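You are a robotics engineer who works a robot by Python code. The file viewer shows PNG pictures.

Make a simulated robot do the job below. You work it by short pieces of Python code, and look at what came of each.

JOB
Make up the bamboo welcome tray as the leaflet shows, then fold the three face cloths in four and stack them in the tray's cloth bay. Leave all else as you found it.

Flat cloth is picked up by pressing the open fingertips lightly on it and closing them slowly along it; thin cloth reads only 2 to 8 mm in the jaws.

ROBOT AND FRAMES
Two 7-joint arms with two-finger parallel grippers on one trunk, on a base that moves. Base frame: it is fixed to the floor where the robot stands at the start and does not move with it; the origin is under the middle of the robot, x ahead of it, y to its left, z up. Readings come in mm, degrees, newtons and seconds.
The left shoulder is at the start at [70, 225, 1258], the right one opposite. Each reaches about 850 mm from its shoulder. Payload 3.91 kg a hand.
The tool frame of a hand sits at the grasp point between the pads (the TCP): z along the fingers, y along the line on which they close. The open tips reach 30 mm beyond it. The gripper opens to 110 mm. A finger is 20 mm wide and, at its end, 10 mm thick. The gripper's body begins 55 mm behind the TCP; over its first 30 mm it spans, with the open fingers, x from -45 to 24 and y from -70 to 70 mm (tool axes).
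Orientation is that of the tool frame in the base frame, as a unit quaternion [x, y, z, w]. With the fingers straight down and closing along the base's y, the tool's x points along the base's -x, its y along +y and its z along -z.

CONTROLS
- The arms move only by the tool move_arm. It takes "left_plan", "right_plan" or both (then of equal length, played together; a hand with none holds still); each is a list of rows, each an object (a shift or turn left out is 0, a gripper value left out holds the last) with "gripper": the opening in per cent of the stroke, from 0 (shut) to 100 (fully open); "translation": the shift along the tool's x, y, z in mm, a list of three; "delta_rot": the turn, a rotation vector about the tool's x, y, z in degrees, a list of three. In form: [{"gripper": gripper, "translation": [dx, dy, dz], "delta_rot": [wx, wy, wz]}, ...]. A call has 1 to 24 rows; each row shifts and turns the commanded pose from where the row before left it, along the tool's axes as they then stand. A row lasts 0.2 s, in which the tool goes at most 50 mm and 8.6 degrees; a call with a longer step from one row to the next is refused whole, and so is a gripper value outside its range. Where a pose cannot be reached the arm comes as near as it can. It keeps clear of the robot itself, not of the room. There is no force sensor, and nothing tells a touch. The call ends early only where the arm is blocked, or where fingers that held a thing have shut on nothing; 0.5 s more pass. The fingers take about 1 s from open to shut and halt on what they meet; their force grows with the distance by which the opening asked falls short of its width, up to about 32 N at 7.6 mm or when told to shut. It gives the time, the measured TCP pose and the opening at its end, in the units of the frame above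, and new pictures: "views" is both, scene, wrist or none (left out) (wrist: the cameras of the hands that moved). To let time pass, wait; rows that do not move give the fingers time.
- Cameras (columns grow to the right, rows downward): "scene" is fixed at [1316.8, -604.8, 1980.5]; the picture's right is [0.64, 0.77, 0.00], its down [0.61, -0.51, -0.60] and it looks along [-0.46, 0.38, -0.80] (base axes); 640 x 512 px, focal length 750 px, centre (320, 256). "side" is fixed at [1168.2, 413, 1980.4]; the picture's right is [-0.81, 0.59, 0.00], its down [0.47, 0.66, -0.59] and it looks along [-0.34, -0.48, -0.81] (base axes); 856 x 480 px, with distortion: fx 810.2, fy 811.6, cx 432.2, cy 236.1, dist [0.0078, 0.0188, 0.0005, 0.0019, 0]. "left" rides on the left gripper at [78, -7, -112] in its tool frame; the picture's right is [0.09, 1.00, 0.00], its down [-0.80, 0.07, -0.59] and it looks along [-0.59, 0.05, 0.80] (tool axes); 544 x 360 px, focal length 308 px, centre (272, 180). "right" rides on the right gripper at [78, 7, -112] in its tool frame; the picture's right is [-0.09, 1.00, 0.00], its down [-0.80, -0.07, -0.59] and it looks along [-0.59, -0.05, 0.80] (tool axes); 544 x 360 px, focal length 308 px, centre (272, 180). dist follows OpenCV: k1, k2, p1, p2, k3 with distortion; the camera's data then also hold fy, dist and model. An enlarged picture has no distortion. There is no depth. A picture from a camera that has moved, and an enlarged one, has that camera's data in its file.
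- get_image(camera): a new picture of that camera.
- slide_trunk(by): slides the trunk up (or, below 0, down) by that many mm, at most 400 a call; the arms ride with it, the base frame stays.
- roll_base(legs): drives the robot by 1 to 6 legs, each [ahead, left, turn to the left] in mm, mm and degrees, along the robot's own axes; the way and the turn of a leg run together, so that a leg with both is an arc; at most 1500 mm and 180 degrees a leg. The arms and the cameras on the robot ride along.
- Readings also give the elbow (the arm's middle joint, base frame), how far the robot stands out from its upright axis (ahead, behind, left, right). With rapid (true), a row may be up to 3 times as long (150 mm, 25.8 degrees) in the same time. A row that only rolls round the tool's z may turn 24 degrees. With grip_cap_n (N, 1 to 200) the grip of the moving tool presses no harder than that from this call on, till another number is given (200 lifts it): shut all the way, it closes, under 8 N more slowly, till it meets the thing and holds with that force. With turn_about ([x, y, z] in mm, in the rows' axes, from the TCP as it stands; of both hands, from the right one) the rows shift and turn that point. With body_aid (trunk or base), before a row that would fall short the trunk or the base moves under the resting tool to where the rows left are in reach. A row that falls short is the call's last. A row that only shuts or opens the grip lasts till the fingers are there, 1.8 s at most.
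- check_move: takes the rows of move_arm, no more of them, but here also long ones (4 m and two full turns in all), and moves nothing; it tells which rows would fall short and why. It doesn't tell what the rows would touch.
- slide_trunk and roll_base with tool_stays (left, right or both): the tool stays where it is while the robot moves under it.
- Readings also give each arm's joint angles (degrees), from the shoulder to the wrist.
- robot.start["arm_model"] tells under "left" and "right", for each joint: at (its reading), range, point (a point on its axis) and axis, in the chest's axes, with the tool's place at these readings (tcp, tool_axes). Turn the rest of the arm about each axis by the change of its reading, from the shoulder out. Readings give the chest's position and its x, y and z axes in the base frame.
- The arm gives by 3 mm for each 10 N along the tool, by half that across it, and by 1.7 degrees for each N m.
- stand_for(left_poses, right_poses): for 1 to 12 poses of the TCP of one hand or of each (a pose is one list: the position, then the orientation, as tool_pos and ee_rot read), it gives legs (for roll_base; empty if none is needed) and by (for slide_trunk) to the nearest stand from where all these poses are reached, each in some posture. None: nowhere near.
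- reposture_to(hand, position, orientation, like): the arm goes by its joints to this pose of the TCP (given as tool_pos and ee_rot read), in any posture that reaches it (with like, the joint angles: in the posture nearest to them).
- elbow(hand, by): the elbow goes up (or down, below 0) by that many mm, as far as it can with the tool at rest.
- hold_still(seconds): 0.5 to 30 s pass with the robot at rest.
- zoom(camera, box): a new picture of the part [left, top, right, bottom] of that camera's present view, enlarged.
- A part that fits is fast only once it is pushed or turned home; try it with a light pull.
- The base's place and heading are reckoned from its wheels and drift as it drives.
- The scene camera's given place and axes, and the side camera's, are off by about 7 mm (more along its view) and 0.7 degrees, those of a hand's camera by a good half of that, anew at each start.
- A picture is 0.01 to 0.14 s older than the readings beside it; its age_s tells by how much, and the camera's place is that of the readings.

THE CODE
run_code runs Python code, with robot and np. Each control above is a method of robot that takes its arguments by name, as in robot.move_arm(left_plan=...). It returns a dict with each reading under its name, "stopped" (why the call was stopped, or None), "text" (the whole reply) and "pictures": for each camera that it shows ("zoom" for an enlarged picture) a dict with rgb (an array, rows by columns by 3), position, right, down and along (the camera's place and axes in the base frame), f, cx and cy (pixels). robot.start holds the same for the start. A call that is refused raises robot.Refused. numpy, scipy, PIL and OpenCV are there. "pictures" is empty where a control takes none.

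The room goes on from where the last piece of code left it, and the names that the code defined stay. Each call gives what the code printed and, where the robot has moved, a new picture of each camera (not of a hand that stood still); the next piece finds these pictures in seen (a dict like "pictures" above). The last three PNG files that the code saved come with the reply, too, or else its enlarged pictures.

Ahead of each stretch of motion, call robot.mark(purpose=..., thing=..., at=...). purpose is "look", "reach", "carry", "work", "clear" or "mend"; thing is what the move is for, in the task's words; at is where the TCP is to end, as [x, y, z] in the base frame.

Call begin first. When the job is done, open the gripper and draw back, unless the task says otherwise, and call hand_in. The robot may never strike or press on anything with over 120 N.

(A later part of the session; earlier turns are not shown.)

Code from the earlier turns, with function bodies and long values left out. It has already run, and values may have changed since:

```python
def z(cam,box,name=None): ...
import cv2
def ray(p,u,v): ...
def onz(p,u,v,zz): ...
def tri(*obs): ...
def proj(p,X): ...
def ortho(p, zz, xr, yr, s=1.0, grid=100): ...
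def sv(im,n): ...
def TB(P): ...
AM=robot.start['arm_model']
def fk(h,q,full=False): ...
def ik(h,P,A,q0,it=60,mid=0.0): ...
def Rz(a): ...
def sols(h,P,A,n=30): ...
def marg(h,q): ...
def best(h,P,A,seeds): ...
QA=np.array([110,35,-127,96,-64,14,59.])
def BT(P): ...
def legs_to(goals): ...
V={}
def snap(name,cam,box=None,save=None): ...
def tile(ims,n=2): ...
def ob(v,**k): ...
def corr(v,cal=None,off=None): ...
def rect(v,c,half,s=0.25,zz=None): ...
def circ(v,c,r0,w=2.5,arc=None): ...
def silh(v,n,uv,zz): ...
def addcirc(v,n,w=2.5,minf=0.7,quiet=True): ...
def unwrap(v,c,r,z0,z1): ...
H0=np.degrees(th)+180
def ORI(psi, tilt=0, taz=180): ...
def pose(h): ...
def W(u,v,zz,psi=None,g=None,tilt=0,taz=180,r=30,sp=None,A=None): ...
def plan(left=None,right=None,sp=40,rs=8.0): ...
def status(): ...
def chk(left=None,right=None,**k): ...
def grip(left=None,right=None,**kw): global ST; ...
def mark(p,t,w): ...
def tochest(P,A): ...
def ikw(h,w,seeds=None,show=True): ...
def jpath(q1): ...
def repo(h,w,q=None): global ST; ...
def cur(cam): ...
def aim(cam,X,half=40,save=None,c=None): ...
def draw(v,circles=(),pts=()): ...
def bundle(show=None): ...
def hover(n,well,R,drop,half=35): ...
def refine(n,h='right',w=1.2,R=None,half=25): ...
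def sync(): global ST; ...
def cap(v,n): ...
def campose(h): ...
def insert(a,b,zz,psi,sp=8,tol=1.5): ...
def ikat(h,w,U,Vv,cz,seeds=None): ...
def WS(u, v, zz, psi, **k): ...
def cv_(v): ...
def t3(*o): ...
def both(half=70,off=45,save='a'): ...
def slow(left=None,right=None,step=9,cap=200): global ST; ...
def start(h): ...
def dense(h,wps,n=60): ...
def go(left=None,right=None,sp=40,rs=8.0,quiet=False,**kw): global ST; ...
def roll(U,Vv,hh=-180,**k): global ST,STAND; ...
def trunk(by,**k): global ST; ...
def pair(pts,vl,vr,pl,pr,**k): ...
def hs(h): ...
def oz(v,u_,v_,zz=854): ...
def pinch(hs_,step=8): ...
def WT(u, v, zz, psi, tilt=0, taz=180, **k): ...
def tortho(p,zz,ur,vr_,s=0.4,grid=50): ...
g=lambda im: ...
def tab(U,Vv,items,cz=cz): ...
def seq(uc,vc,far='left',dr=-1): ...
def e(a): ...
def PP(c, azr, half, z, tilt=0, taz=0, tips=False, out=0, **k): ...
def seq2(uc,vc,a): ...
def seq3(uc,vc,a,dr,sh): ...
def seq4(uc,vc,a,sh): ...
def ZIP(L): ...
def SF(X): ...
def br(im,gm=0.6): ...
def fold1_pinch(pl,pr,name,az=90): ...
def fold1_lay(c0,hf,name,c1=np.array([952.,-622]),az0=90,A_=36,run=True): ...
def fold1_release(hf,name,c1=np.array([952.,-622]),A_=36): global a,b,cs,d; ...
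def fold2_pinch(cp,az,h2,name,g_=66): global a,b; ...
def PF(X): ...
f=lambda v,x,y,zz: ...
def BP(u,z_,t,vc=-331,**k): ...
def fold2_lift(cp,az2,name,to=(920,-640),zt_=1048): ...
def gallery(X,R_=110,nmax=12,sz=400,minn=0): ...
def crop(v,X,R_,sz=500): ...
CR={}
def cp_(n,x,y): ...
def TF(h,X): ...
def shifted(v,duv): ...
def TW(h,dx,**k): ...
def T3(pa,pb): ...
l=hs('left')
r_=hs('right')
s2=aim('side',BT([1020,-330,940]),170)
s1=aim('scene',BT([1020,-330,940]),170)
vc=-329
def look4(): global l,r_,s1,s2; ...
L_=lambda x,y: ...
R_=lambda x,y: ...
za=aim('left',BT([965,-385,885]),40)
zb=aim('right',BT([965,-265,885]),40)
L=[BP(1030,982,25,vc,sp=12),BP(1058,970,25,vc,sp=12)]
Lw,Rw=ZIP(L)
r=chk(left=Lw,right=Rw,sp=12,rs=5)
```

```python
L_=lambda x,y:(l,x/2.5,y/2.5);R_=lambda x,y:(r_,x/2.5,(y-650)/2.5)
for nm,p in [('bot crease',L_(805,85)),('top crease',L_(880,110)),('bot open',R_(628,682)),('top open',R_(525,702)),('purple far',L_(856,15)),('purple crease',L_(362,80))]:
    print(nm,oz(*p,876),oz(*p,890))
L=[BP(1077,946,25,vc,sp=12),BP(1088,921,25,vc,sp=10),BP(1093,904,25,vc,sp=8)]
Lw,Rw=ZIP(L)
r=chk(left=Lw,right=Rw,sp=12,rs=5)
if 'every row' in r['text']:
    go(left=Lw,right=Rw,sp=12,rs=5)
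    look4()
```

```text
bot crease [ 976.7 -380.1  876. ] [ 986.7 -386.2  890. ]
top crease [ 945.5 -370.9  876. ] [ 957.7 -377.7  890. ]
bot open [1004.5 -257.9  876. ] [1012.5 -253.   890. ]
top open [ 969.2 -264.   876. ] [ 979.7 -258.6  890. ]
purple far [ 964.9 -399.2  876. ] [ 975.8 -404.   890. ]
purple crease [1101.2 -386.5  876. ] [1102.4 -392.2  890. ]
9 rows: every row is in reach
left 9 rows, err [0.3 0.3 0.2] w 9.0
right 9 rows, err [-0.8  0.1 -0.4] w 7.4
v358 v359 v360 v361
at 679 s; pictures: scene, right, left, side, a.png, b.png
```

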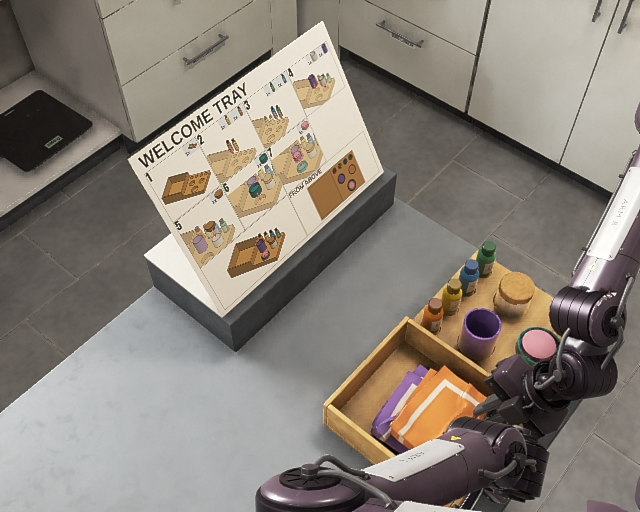

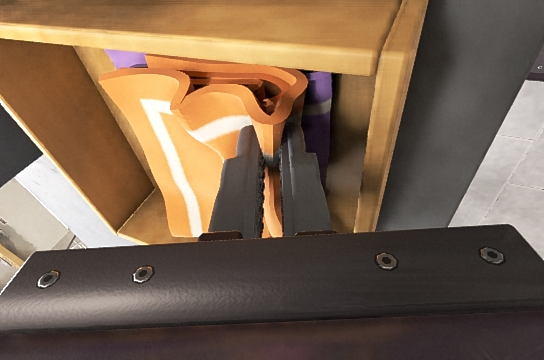

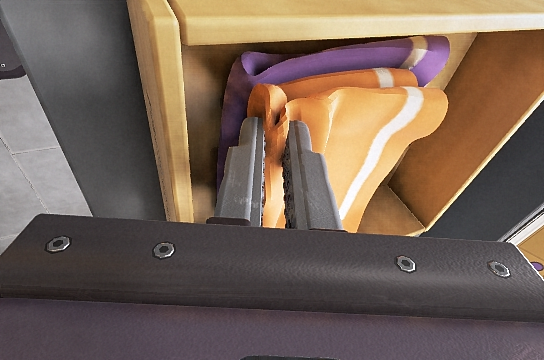

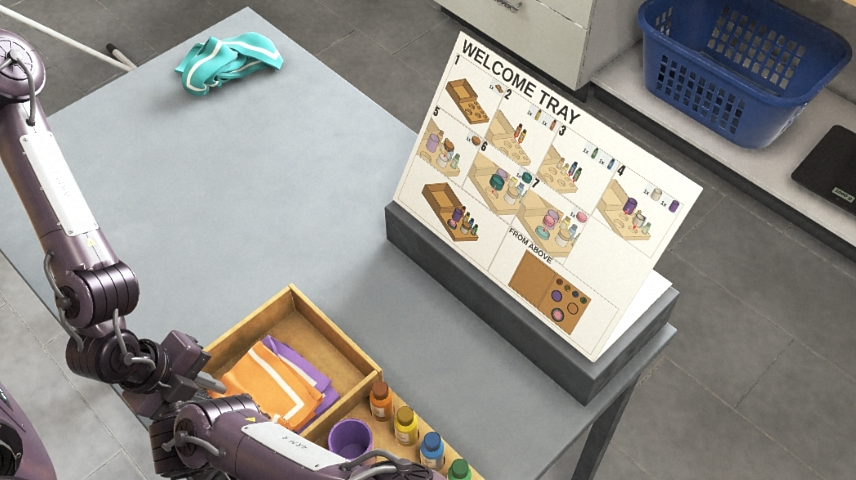

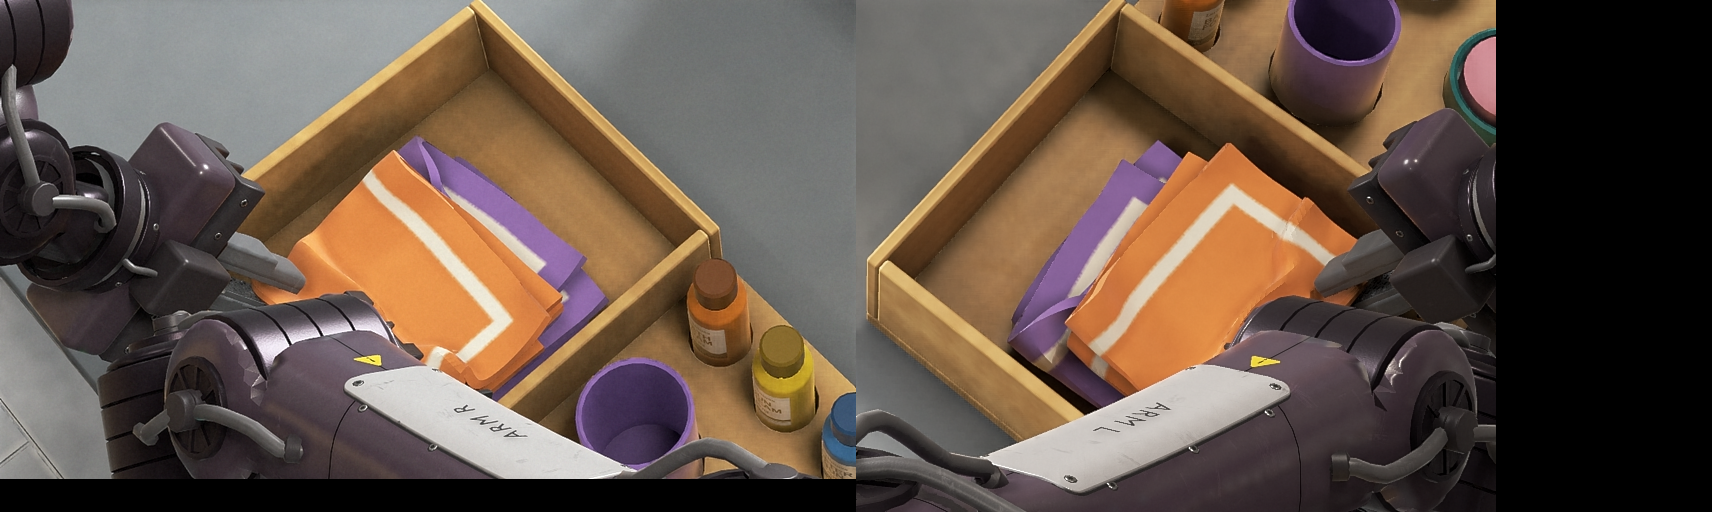

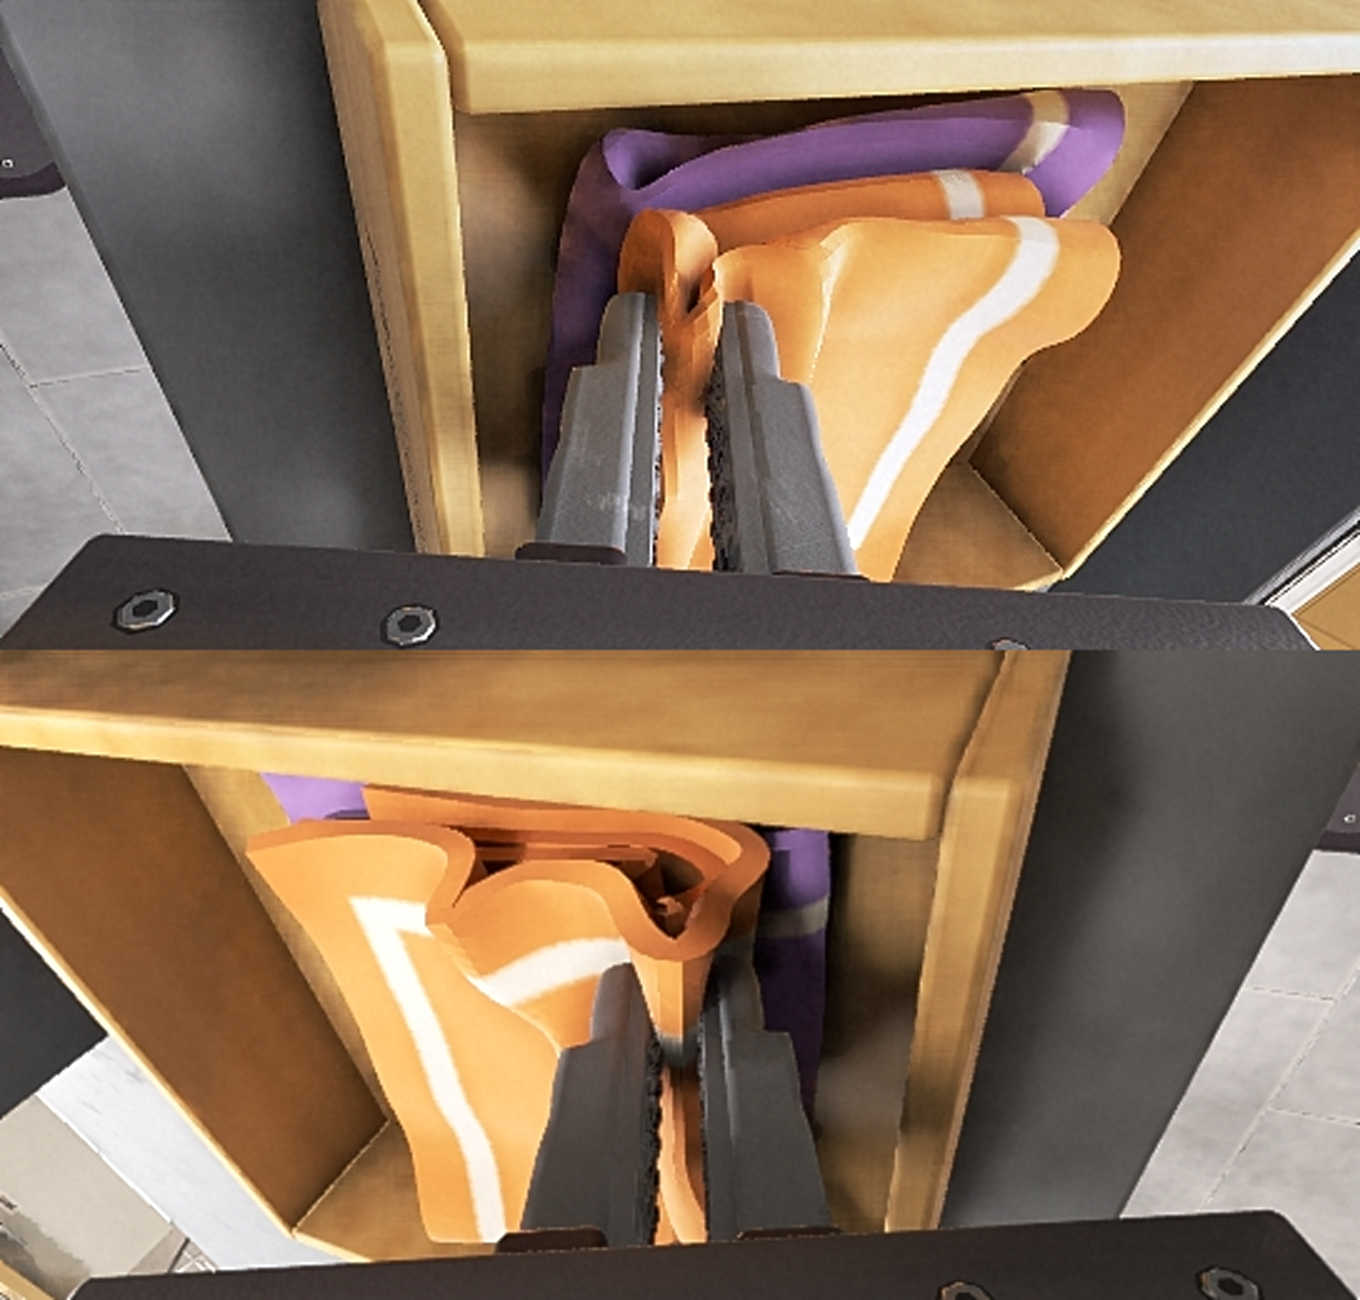

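```python
L0=[BP(1102,905,25,vc,sp=5,r=2)]
L=[BP(1104,907,20,vc,g=25,sp=1.5,r=2),BP(1109,916,9,vc,g=26,sp=6,r=4),BP(1110,955,4,vc,g=28,sp=16,r=10),BP(1075,1030,0,vc,g=40,sp=30)]
Lw,Rw=ZIP(L0+L)
r=chk(left=Lw,right=Rw,sp=25,rs=6)
if 'every row' in r['text']:
    mark('clear','orange face cloth',Lw[-1])
    go(left=Lw,right=Rw,sp=25,rs=6)
    look4()
```

```text
12 rows: every row is in reach
left 12 rows, err [0.4 0.  0.5] w 41.0
right 12 rows, err [-0.4  0.6  0.3] w 40.3
v362 v363 v364 v365
at 682 s; pictures: scene, right, left, side, a.png, b.png
```

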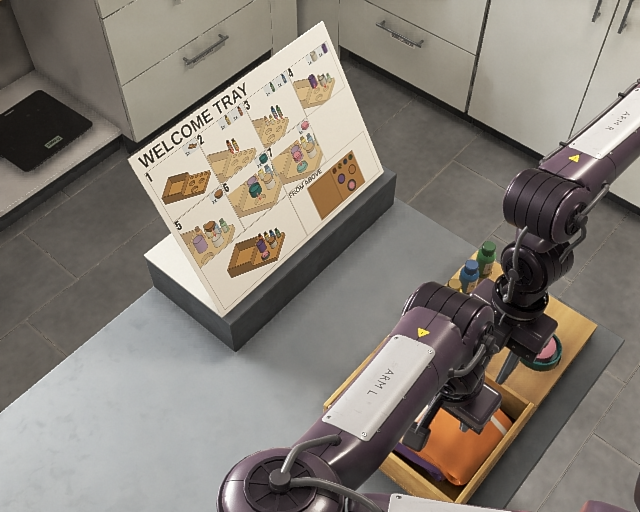

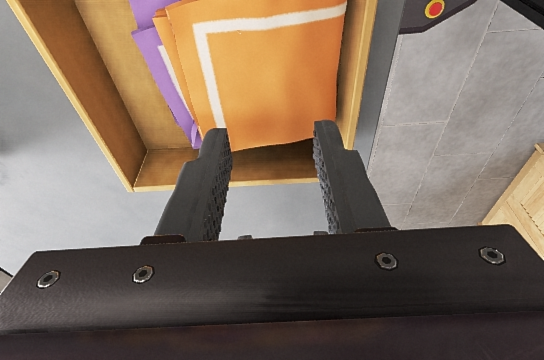

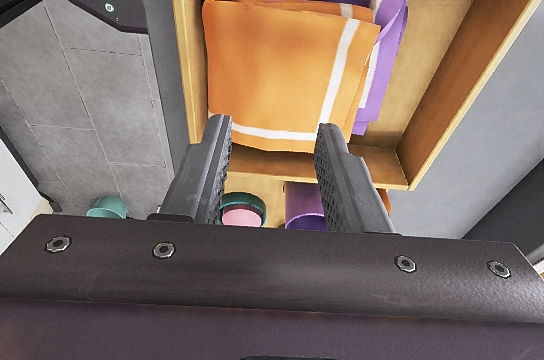

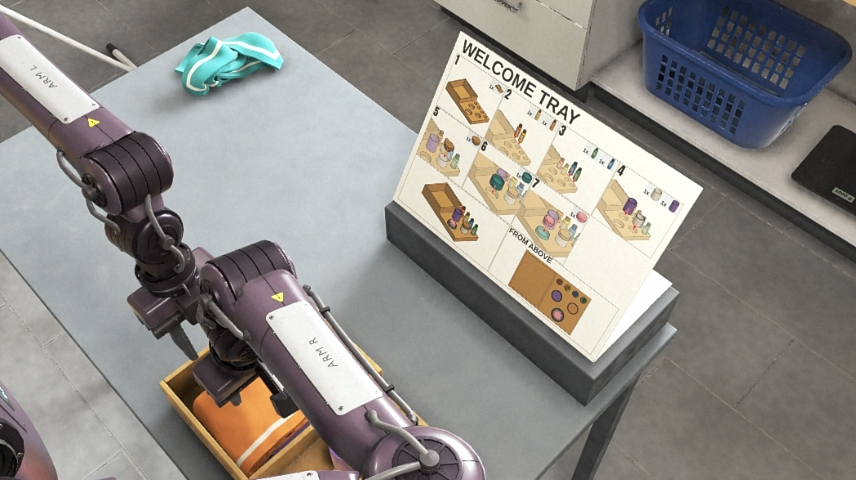

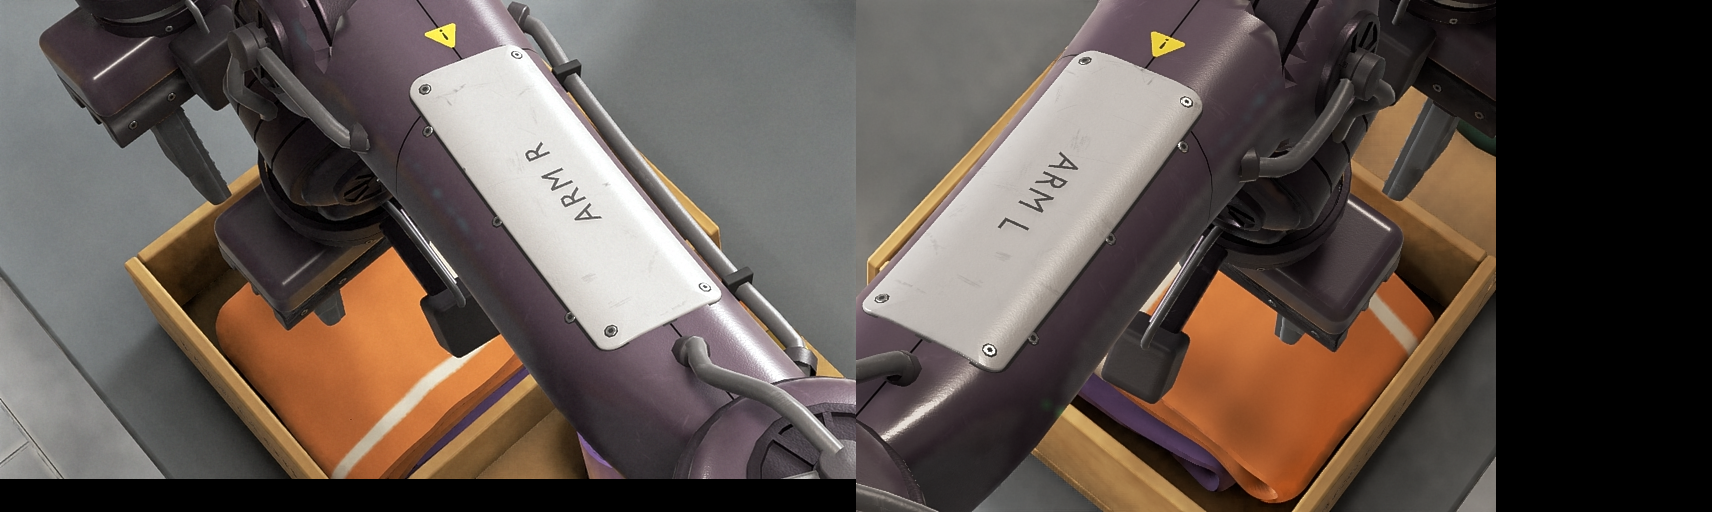

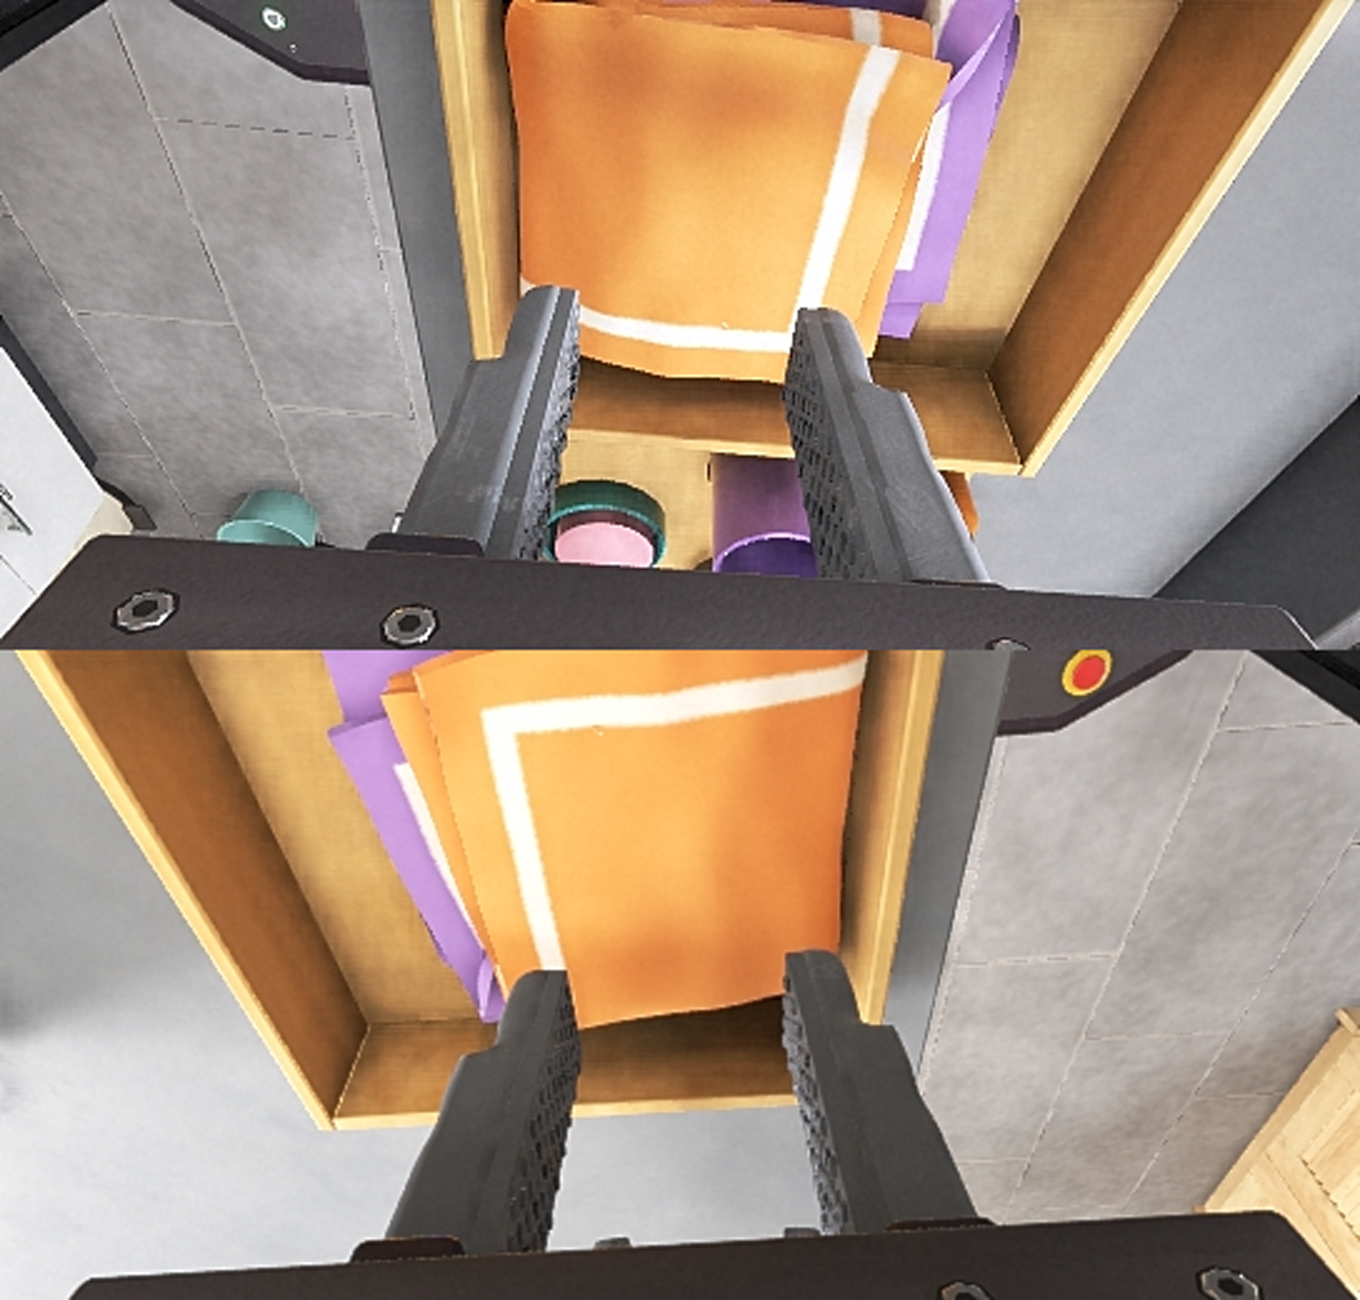

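```python
L_=lambda x,y:(l,x/2.5,y/2.5);R_=lambda x,y:(r_,x/2.5,(y-650)/2.5)
for nm,p in [('top corner',R_(415,672)),('bot corner',R_(383,692)),('crease',R_(850,780)),('crease L',L_(515,100)),('top crease corner',L_(950,65)),('purple far',L_(1015,50))]:
    print(nm,oz(*p,880),oz(*p,895))
zt=aim('side',BT([670,-1000,870]),130);sv(cv2.resize(V[zt]['p']['rgb'],None,fx=1.8,fy=1.8,interpolation=cv2.INTER_CUBIC),'a')
sv(gallery([670,-1000,870],R_=150,nmax=16),'b');print(zt)
sv(tortho(cv_(zt),858,(520,840),(-1130,-820),s=0.35),'c')
```

```text
top corner [ 993.5 -266.5  880. ] [ 998.4 -262.   895. ]
bot corner [ 981.3 -271.4  880. ] [ 986.9 -266.7  895. ]
crease [1134.4 -313.5  880. ] [1131.4 -306.4  895. ]
crease L [1132. -352.  880.] [1129.2 -358.6  895. ]
top crease corner [ 987.2 -377.5  880. ] [ 992.6 -382.7  895. ]
purple far [ 967.8 -384.1  880. ] [ 974.2 -388.9  895. ]
v366
at 682 s; pictures: a.png, b.png, c.png
```

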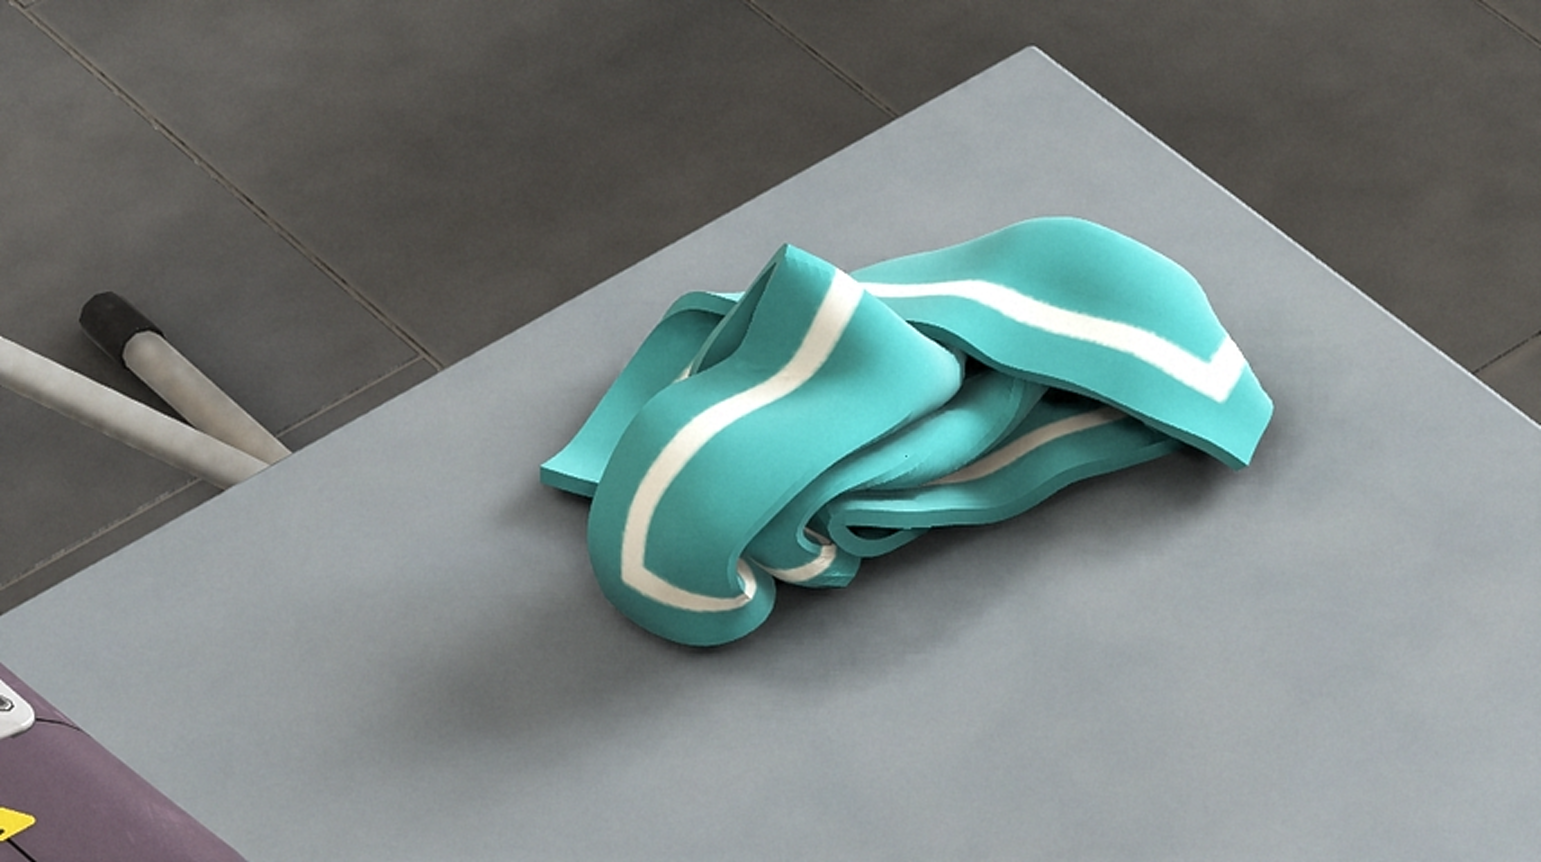

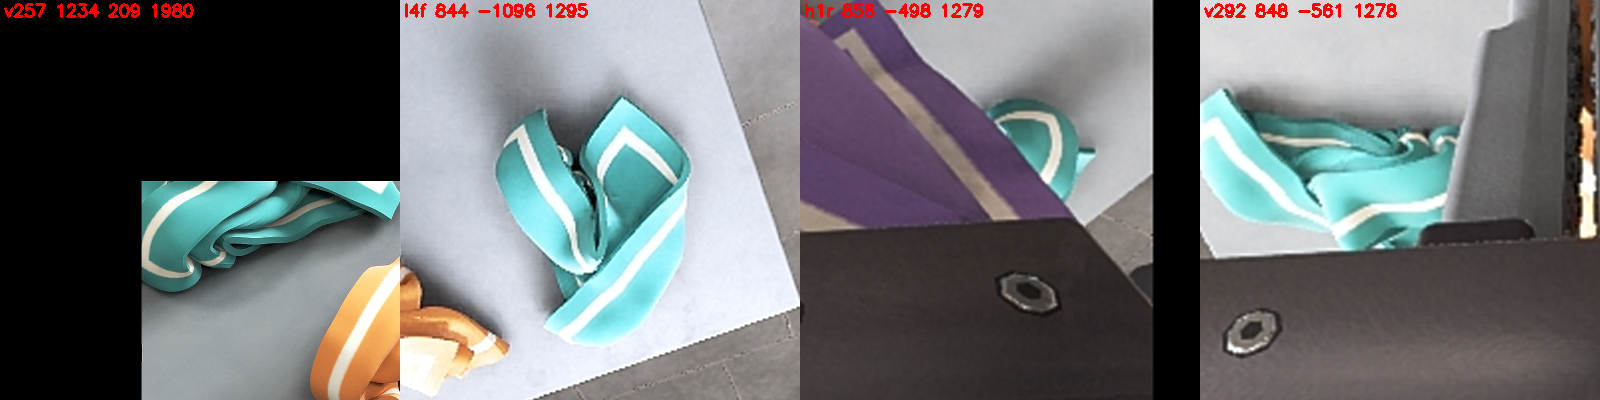

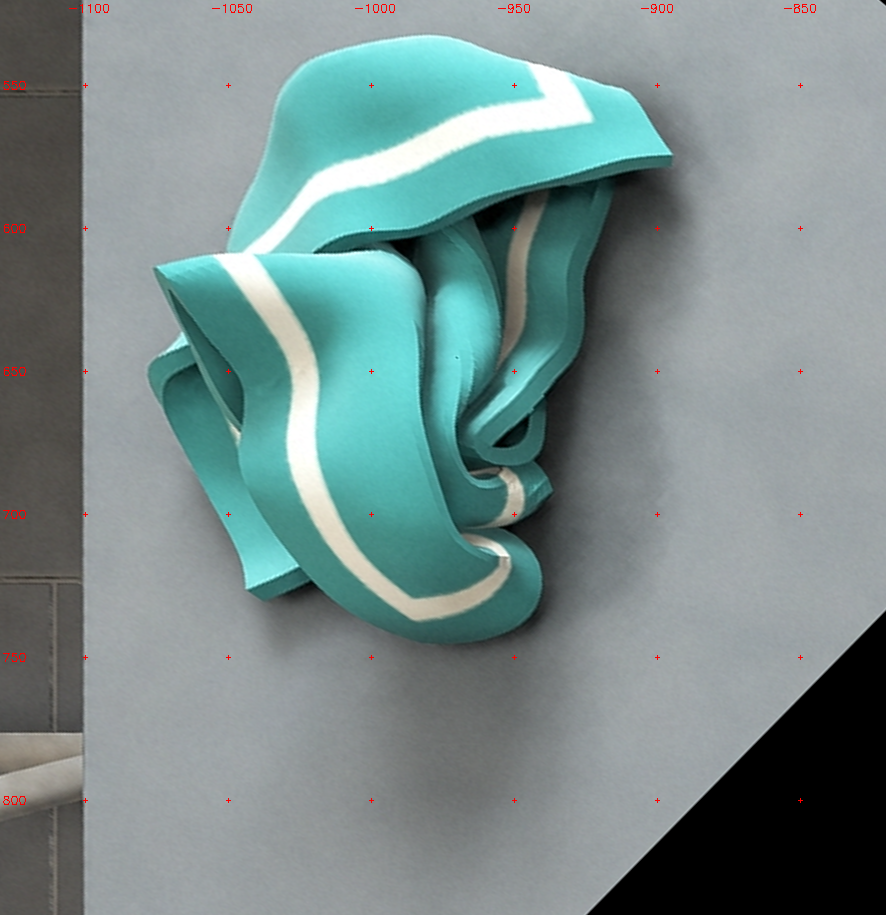

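```python
ims=[crop('l4f',[670,-1000,870],130,800),crop('v292',[670,-1000,870],130,800)]
sv(tile(ims),'a');print(list(CR)[-2:])
X=BT([670,-1000,870]);cands=[]
for n_,vv in V.items():
    try:p=corr(vv)
    except Exception: continue
    Hh,Ww=p['rgb'].shape[:2];dep=(X-p['position'])@p['along']
    if dep<=0: continue
    uv=proj(p,X)[0]
    if -30<uv[0]<Ww+30 and -30<uv[1]<Hh and vv['cam'] in('left','right'):
        r0=int(60*p['f']/dep);sub=p['rgb'][max(0,int(uv[1])-r0):int(uv[1])+r0,max(0,int(uv[0])-r0):int(uv[0])+r0].astype(int)
        if sub.size==0: continue
        m=((sub[...,1]-sub[...,0])>40).sum()
        if m>300: cands.append((m,n_,TB(p['position']).round()))
cands.sort(key=lambda x:-x[0]);print(cands[:20])
sv(tile([crop(c[1],[670,-1000,870],140,400) for c in cands[:12]],4),'b');print(list(CR)[-12:])
```

```text
['v367', 'v368']
[(np.int64(4574), 'l4f', array([  845., -1096.,  1295.])), (np.int64(2102), 'v138', array([ 740., -518., 1339.])), (np.int64(2099), 'v140', array([ 740., -518., 1339.])), (np.int64(2098), 'v134', array([ 740., -518., 1339.])), (np.int64(1767), 'v292', array([ 849., -561., 1278.])), (np.int64(1601), 'l3f', array([ 937., -487., 1322.])), (np.int64(1374), 'v144', array([ 740., -517., 1339.])), (np.int64(1341), 'v154', array([ 739., -518., 1339.])), (np.int64(1202), 'v341', array([ 924., -498., 1169.])), (np.int64(1008), 'v295', array([ 951., -438., 1278.])), (np.int64(986), 'v231', array([ 924., -499., 1163.])), (np.int64(979), 'v162', array([ 739., -519., 1339.])), (np.int64(977), 'v156', array([ 739., -519., 1339.])), (np.int64(767), 'v272', array([ 786., -650., 1055.])), (np.int64(459), 'h1r', array([ 857., -499., 1279.])), (np.int64(316), 'v285', array([ 784., -640., 1053.]))]
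['v369', 'v370', 'v371', 'v372', 'v373', 'v374', 'v375', 'v376', 'v377', 'v378', 'v379', 'v380']
at 682 s; pictures: a.png, b.png
```

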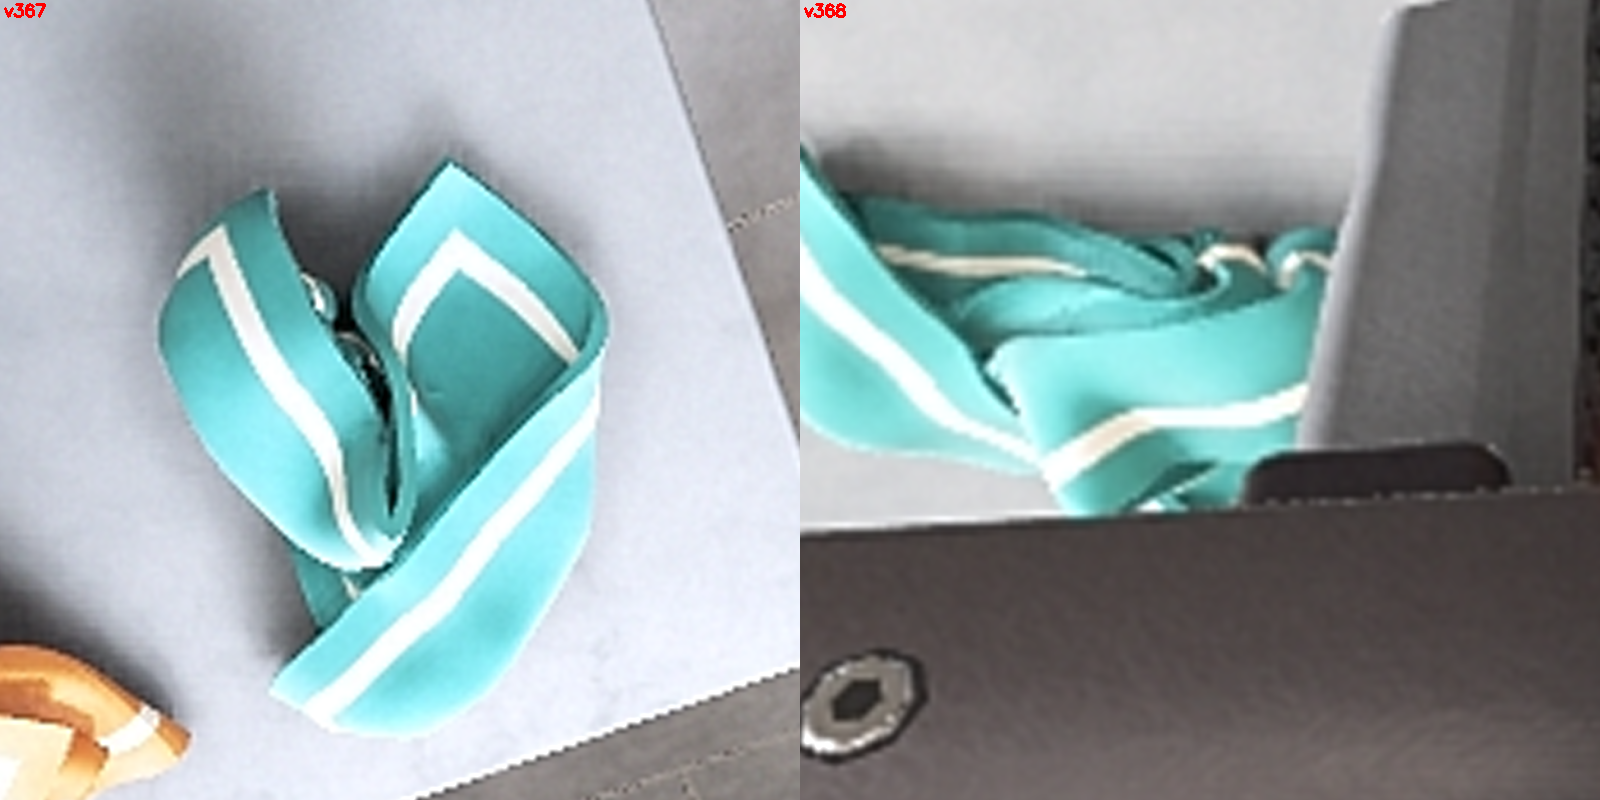

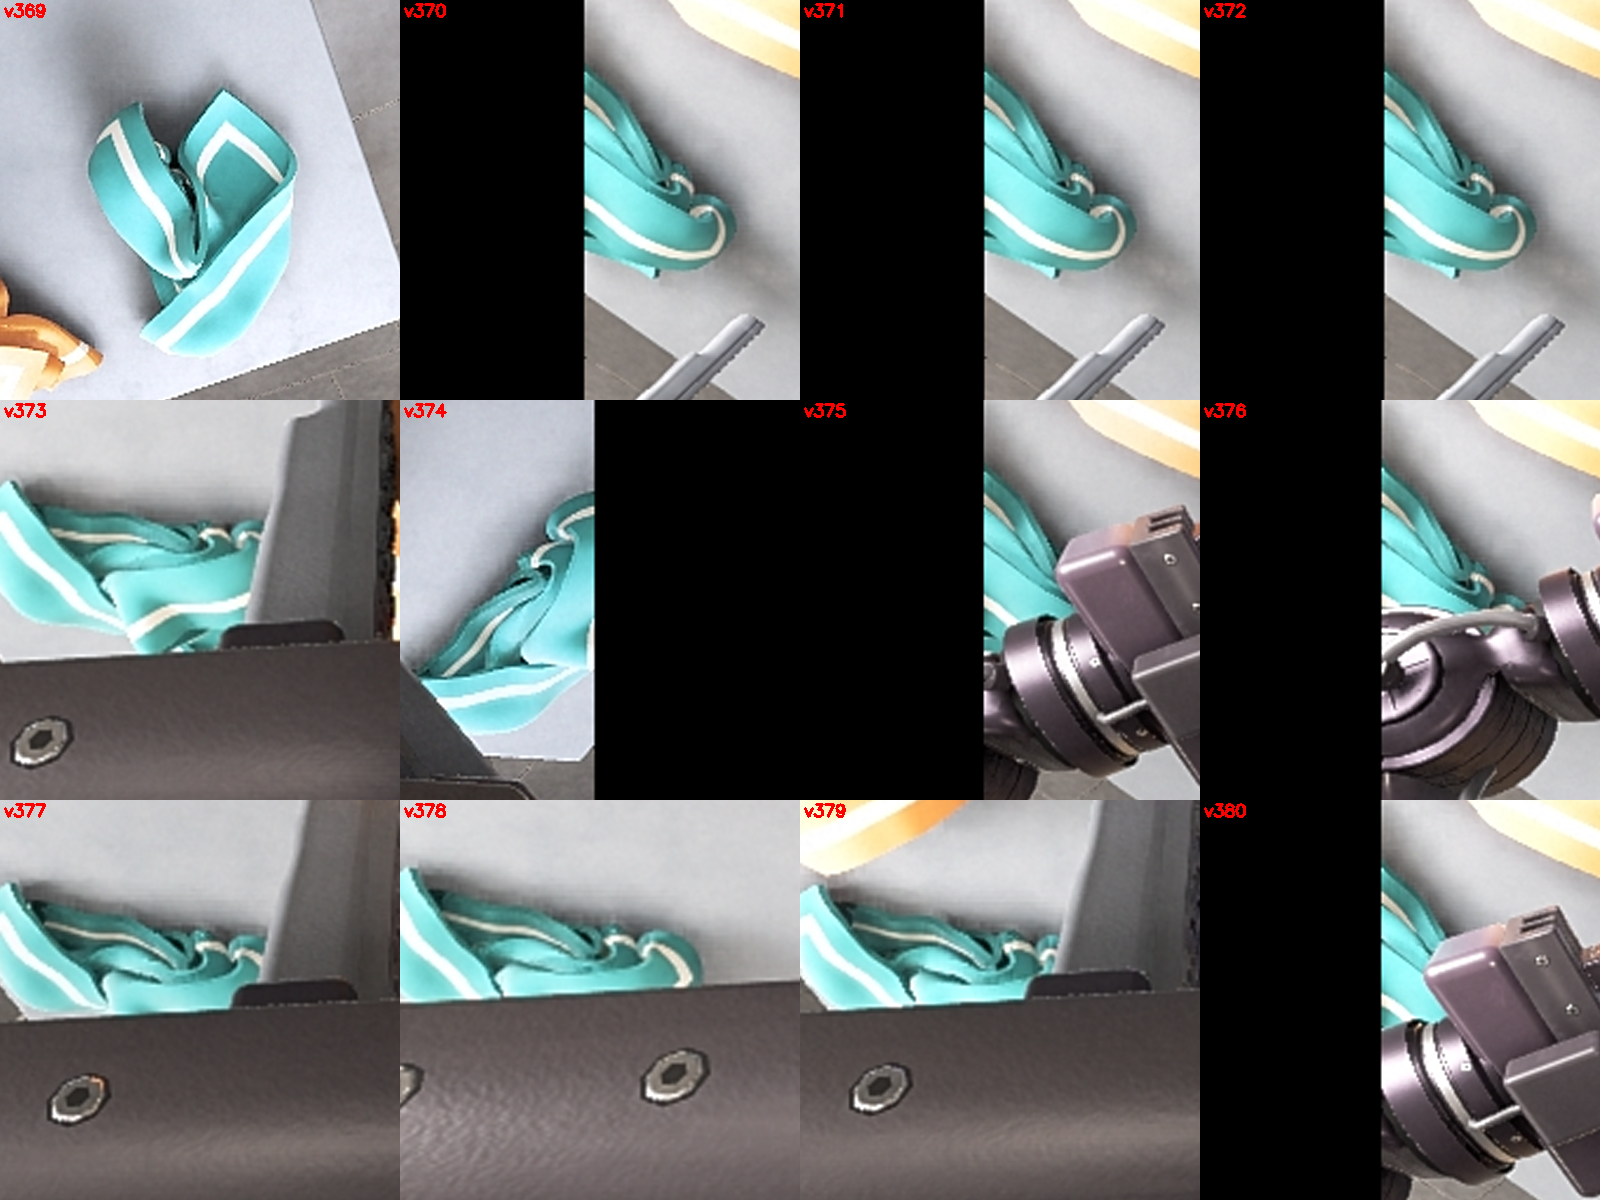

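```python
Z=lambda x,y:(zt,x/1.8,y/1.8)
print('B tip',t3(Z(541,466),cp_('v367',449,160)))
print('A tip',t3(Z(1247,462),cp_('v367',272,690)),t3(Z(1247,462),cp_('v373',10,82)))
print('A stripe',t3(Z(1222,402),cp_('v367',305,712)),t3(Z(1222,402),cp_('v373',2,108)))
print('A kink',t3(Z(1275,405),cp_('v367',330,728)))
print('C stripe',t3(Z(622,580),cp_('v367',222,224)))
print('ridge top',t3(Z(788,244),cp_('v367',400,535)))
print('AB edge bend',t3(Z(690,292),cp_('v367',607,310)))
print('B stripe',oz(*cp_('v367',456,229),862),oz(*cp_('v367',456,229),872))
for p in [(356,285),(400,360),(412,420),(530,222),(600,340),(500,455),(400,550),(330,625),(265,188)]: print(p,oz(*cp_('v367',*p),862),oz(*cp_('v367',*p),885))
sv(tortho(cv_('l4f'),875,(520,840),(-1130,-820),s=0.35),'c')
```

```text
B tip (array([  727. , -1044.8,   857. ]), np.float64(1.2))
A tip (array([ 572.5, -898.7,  854.9]), np.float64(0.9)) (array([ 581.7, -881.5,  873.4]), np.float64(0.6))
A stripe (array([ 568.3, -911.7,  869.1]), np.float64(0.3)) (array([ 589.3, -876.6,  903.9]), np.float64(0.2))
A kink (array([ 549.8, -911.7,  857. ]), np.float64(0.7))
C stripe (array([ 741.8, -975.6,  867.1]), np.float64(0.6))
ridge top (array([ 653. , -994.5,  928.6]), np.float64(0.7))
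AB edge bend (array([  658.3, -1071.1,   862. ]), np.float64(7.2))
B stripe [  709.8 -1038.9   862. ] [  712.9 -1040.2   872. ]
(356, 285) [  706.8 -1003.    862. ] [  714.1 -1007.9   885. ]
(400, 360) [  678.4 -1004.6   862. ] [  687.2 -1009.5   885. ]
(412, 420) [ 657.4 -999.   862. ] [  667.4 -1004.2   885. ]
(530, 222) [  702.3 -1060.4   862. ] [  709.9 -1062.3   885. ]
(600, 340) [  657.6 -1066.3   862. ] [  667.5 -1067.9   885. ]
(500, 455) [  633.2 -1020.6   862. ] [  644.4 -1024.6   885. ]
(400, 550) [ 613.5 -973.4  862. ] [ 625.8 -980.   885. ]
(330, 625) [ 595.3 -936.   862. ] [ 608.6 -944.5  885. ]
(265, 188) [ 745.3 -991.6  862. ] [ 750.6 -997.1  885. ]
at 682 s; pictures: c.png
```

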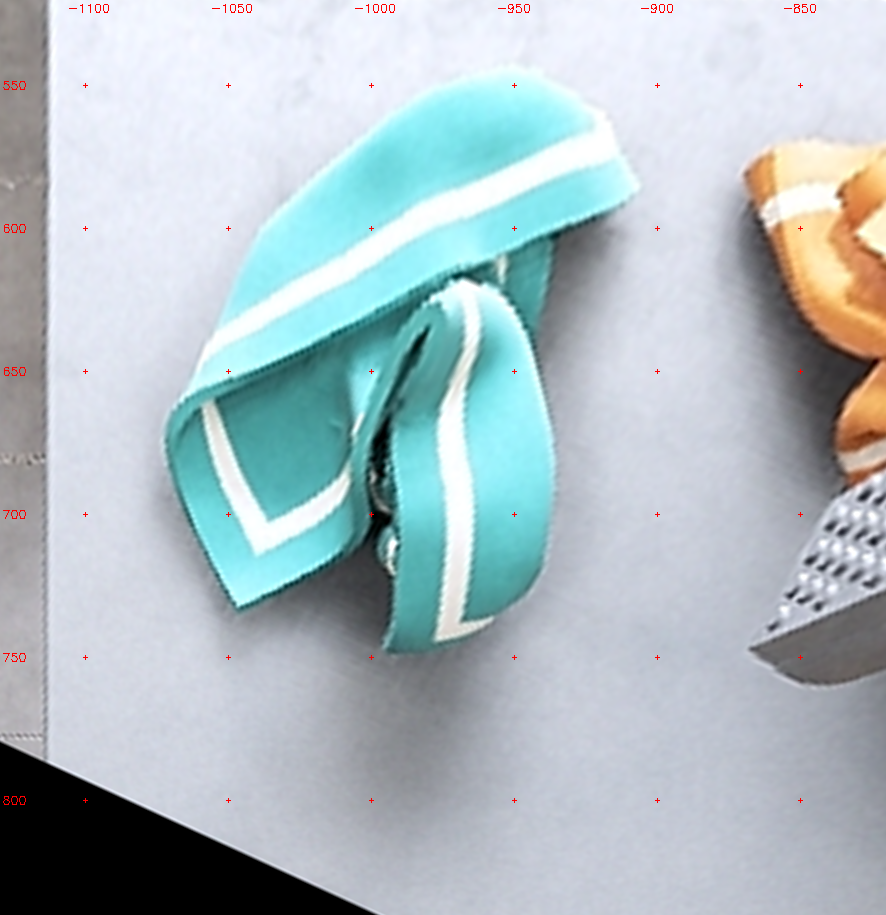

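```python
def ikat2(h,w,U,Vv,cz,dh=0,seeds=None):
    C=Rz(H0+dh);P=C.T@(w['P']-BT([U-2,Vv,cz]));A=C.T@w['A']
    q=best(h,P,A,seeds or [QA,QA+[0,0,0,0,0,0,80],QA-[0,0,0,0,0,0,160],np.array([70,0,-110,45,-55,5,50.])])
    if q is None: return None
    pts=fk(h,q,True)[2];return q.round(),round(marg(h,q)),TB(C@pts[3]+BT([U-2,Vv,cz])).round(),TB(C@pts[5]+BT([U-2,Vv,cz])).round()
print(AM['right']['range'])
for U_,V_,dh in [(1202,-765,0),(1215,-765,12),(1230,-770,20),(1250,-775,25)]:
  for cz in (1200,1280,1360):
    print(U_,V_,dh,cz)
    for tl in (0,10): print('   R',tl,ikat2('right',WT(571,-906,853,74,tl,230),U_,V_,cz,dh))
    print('   L',ikat2('left',WT(717,-1041,853,-22,0),U_,V_,cz,dh))
```

```text
[[-66.0, 170.0], [-23.0, 147.0], [-147.0, 147.0], [2.0, 144.0], [-84.0, 84.0], [-115.0, 115.0], [-172.0, 172.0]]
1202 -765 0 1200
   R 0 None
   R 10 None
   L (array([  98.,   51., -112.,   96.,  -74.,    4.,  113.]), 10, array([  933., -1213.,  1223.]), array([  717., -1041.,  1073.]))
1202 -765 0 1280
   R 0 None
   R 10 None
   L (array([  82.,   50., -104.,   89.,  -70.,   -5.,  107.]), 14, array([  928., -1207.,  1246.]), array([  717., -1041.,  1073.]))
1202 -765 0 1360
   R 0 None
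   R 10 None
   L (array([ 67.,  45., -97.,  78., -64., -11.,  99.]), 20, array([  927., -1190.,  1272.]), array([  717., -1041.,  1073.]))
1215 -765 12 1200
   R 0 None
   R 10 (array([  89.,  -11., -117.,   27.,  -66.,   22.,   72.]), 12, array([ 832., -691., 1189.]), array([ 596., -877., 1070.]))
   L (array([  98.,   28., -113.,   80.,  -72.,   10.,  108.]), 12, array([  956., -1178.,  1230.]), array([  717., -1041.,  1073.]))
1215 -765 12 1280
   R 0 None
   R 10 (array([  81.,  -16., -138.,   19.,  -50.,   35.,   84.]), 7, array([ 850., -712., 1221.]), array([ 596., -877., 1070.]))
   L (array([  84.,   27., -107.,   72.,  -70.,    1.,  102.]), 14, array([  952., -1172.,  1246.]), array([  717., -1041.,  1073.]))
1215 -765 12 1360
   R 0 None
   R 10 None
   L (array([  71.,   23., -100.,   59.,  -66.,   -6.,   93.]), 18, array([  954., -1150.,  1265.]), array([  717., -1041.,  1073.]))
1230 -770 20 1200
   R 0 None
   R 10 (array([  90.,    8., -108.,   43.,  -68.,   12.,   74.]), 16, array([ 800., -662., 1196.]), array([ 596., -877., 1070.]))
   L (array([  96.,   11., -114.,   63.,  -72.,   16.,  102.]), 12, array([  977., -1141.,  1225.]), array([  717., -1041.,  1073.]))
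1230 -770 20 1280
   R 0 None
   R 10 (array([  80.,    3., -106.,   30.,  -63.,    9.,   67.]), 21, array([ 814., -687., 1222.]), array([ 596., -877., 1070.]))
   L (array([  83.,    9., -108.,   53.,  -71.,    6.,   95.]), 13, array([  974., -1130.,  1239.]), array([  717., -1041.,  1073.]))
1230 -770 20 1360
   R 0 None
   R 10 (array([  71.,   -9., -143.,   14.,  -39.,   36.,   90.]), 4, array([ 851., -729., 1252.]), array([ 596., -877., 1070.]))
   L (array([  71.,    2., -103.,   36.,  -67.,   -0.,   84.]), 17, array([  975., -1094.,  1259.]), array([  717., -1041.,  1073.]))
1250 -775 25 1200
   R 0 (array([  92.,   -3., -146.,   25.,  -61.,   50.,   82.]), 1, array([ 834., -751., 1196.]), array([ 571., -906., 1073.]))
   R 10 (array([  90.,   16., -107.,   46.,  -68.,   11.,   74.]), 16, array([ 800., -663., 1197.]), array([ 596., -877., 1070.]))
   L (array([  93.,   -5., -116.,   43.,  -74.,   21.,   94.]), 10, array([  996., -1093.,  1209.]), array([  717., -1041.,  1073.]))
1250 -775 25 1280
   R 0 None
   R 10 (array([  80.,   12., -104.,   34.,  -63.,    7.,   67.]), 21, array([ 811., -685., 1224.]), array([ 596., -877., 1070.]))
   L (array([  81.,  -10., -112.,   27.,  -72.,   14.,   85.]), 12, array([  994., -1063.,  1226.]), array([  717., -1041.,  1073.]))
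1250 -775 25 1360
   R 0 None
   R 10 (array([  72.,   -1., -133.,   15.,  -45.,   30.,   80.]), 13, array([ 848., -736., 1255.]), array([ 596., -877., 1070.]))
   L None
at 682 s; pictures: none, as the robot has not moved
```

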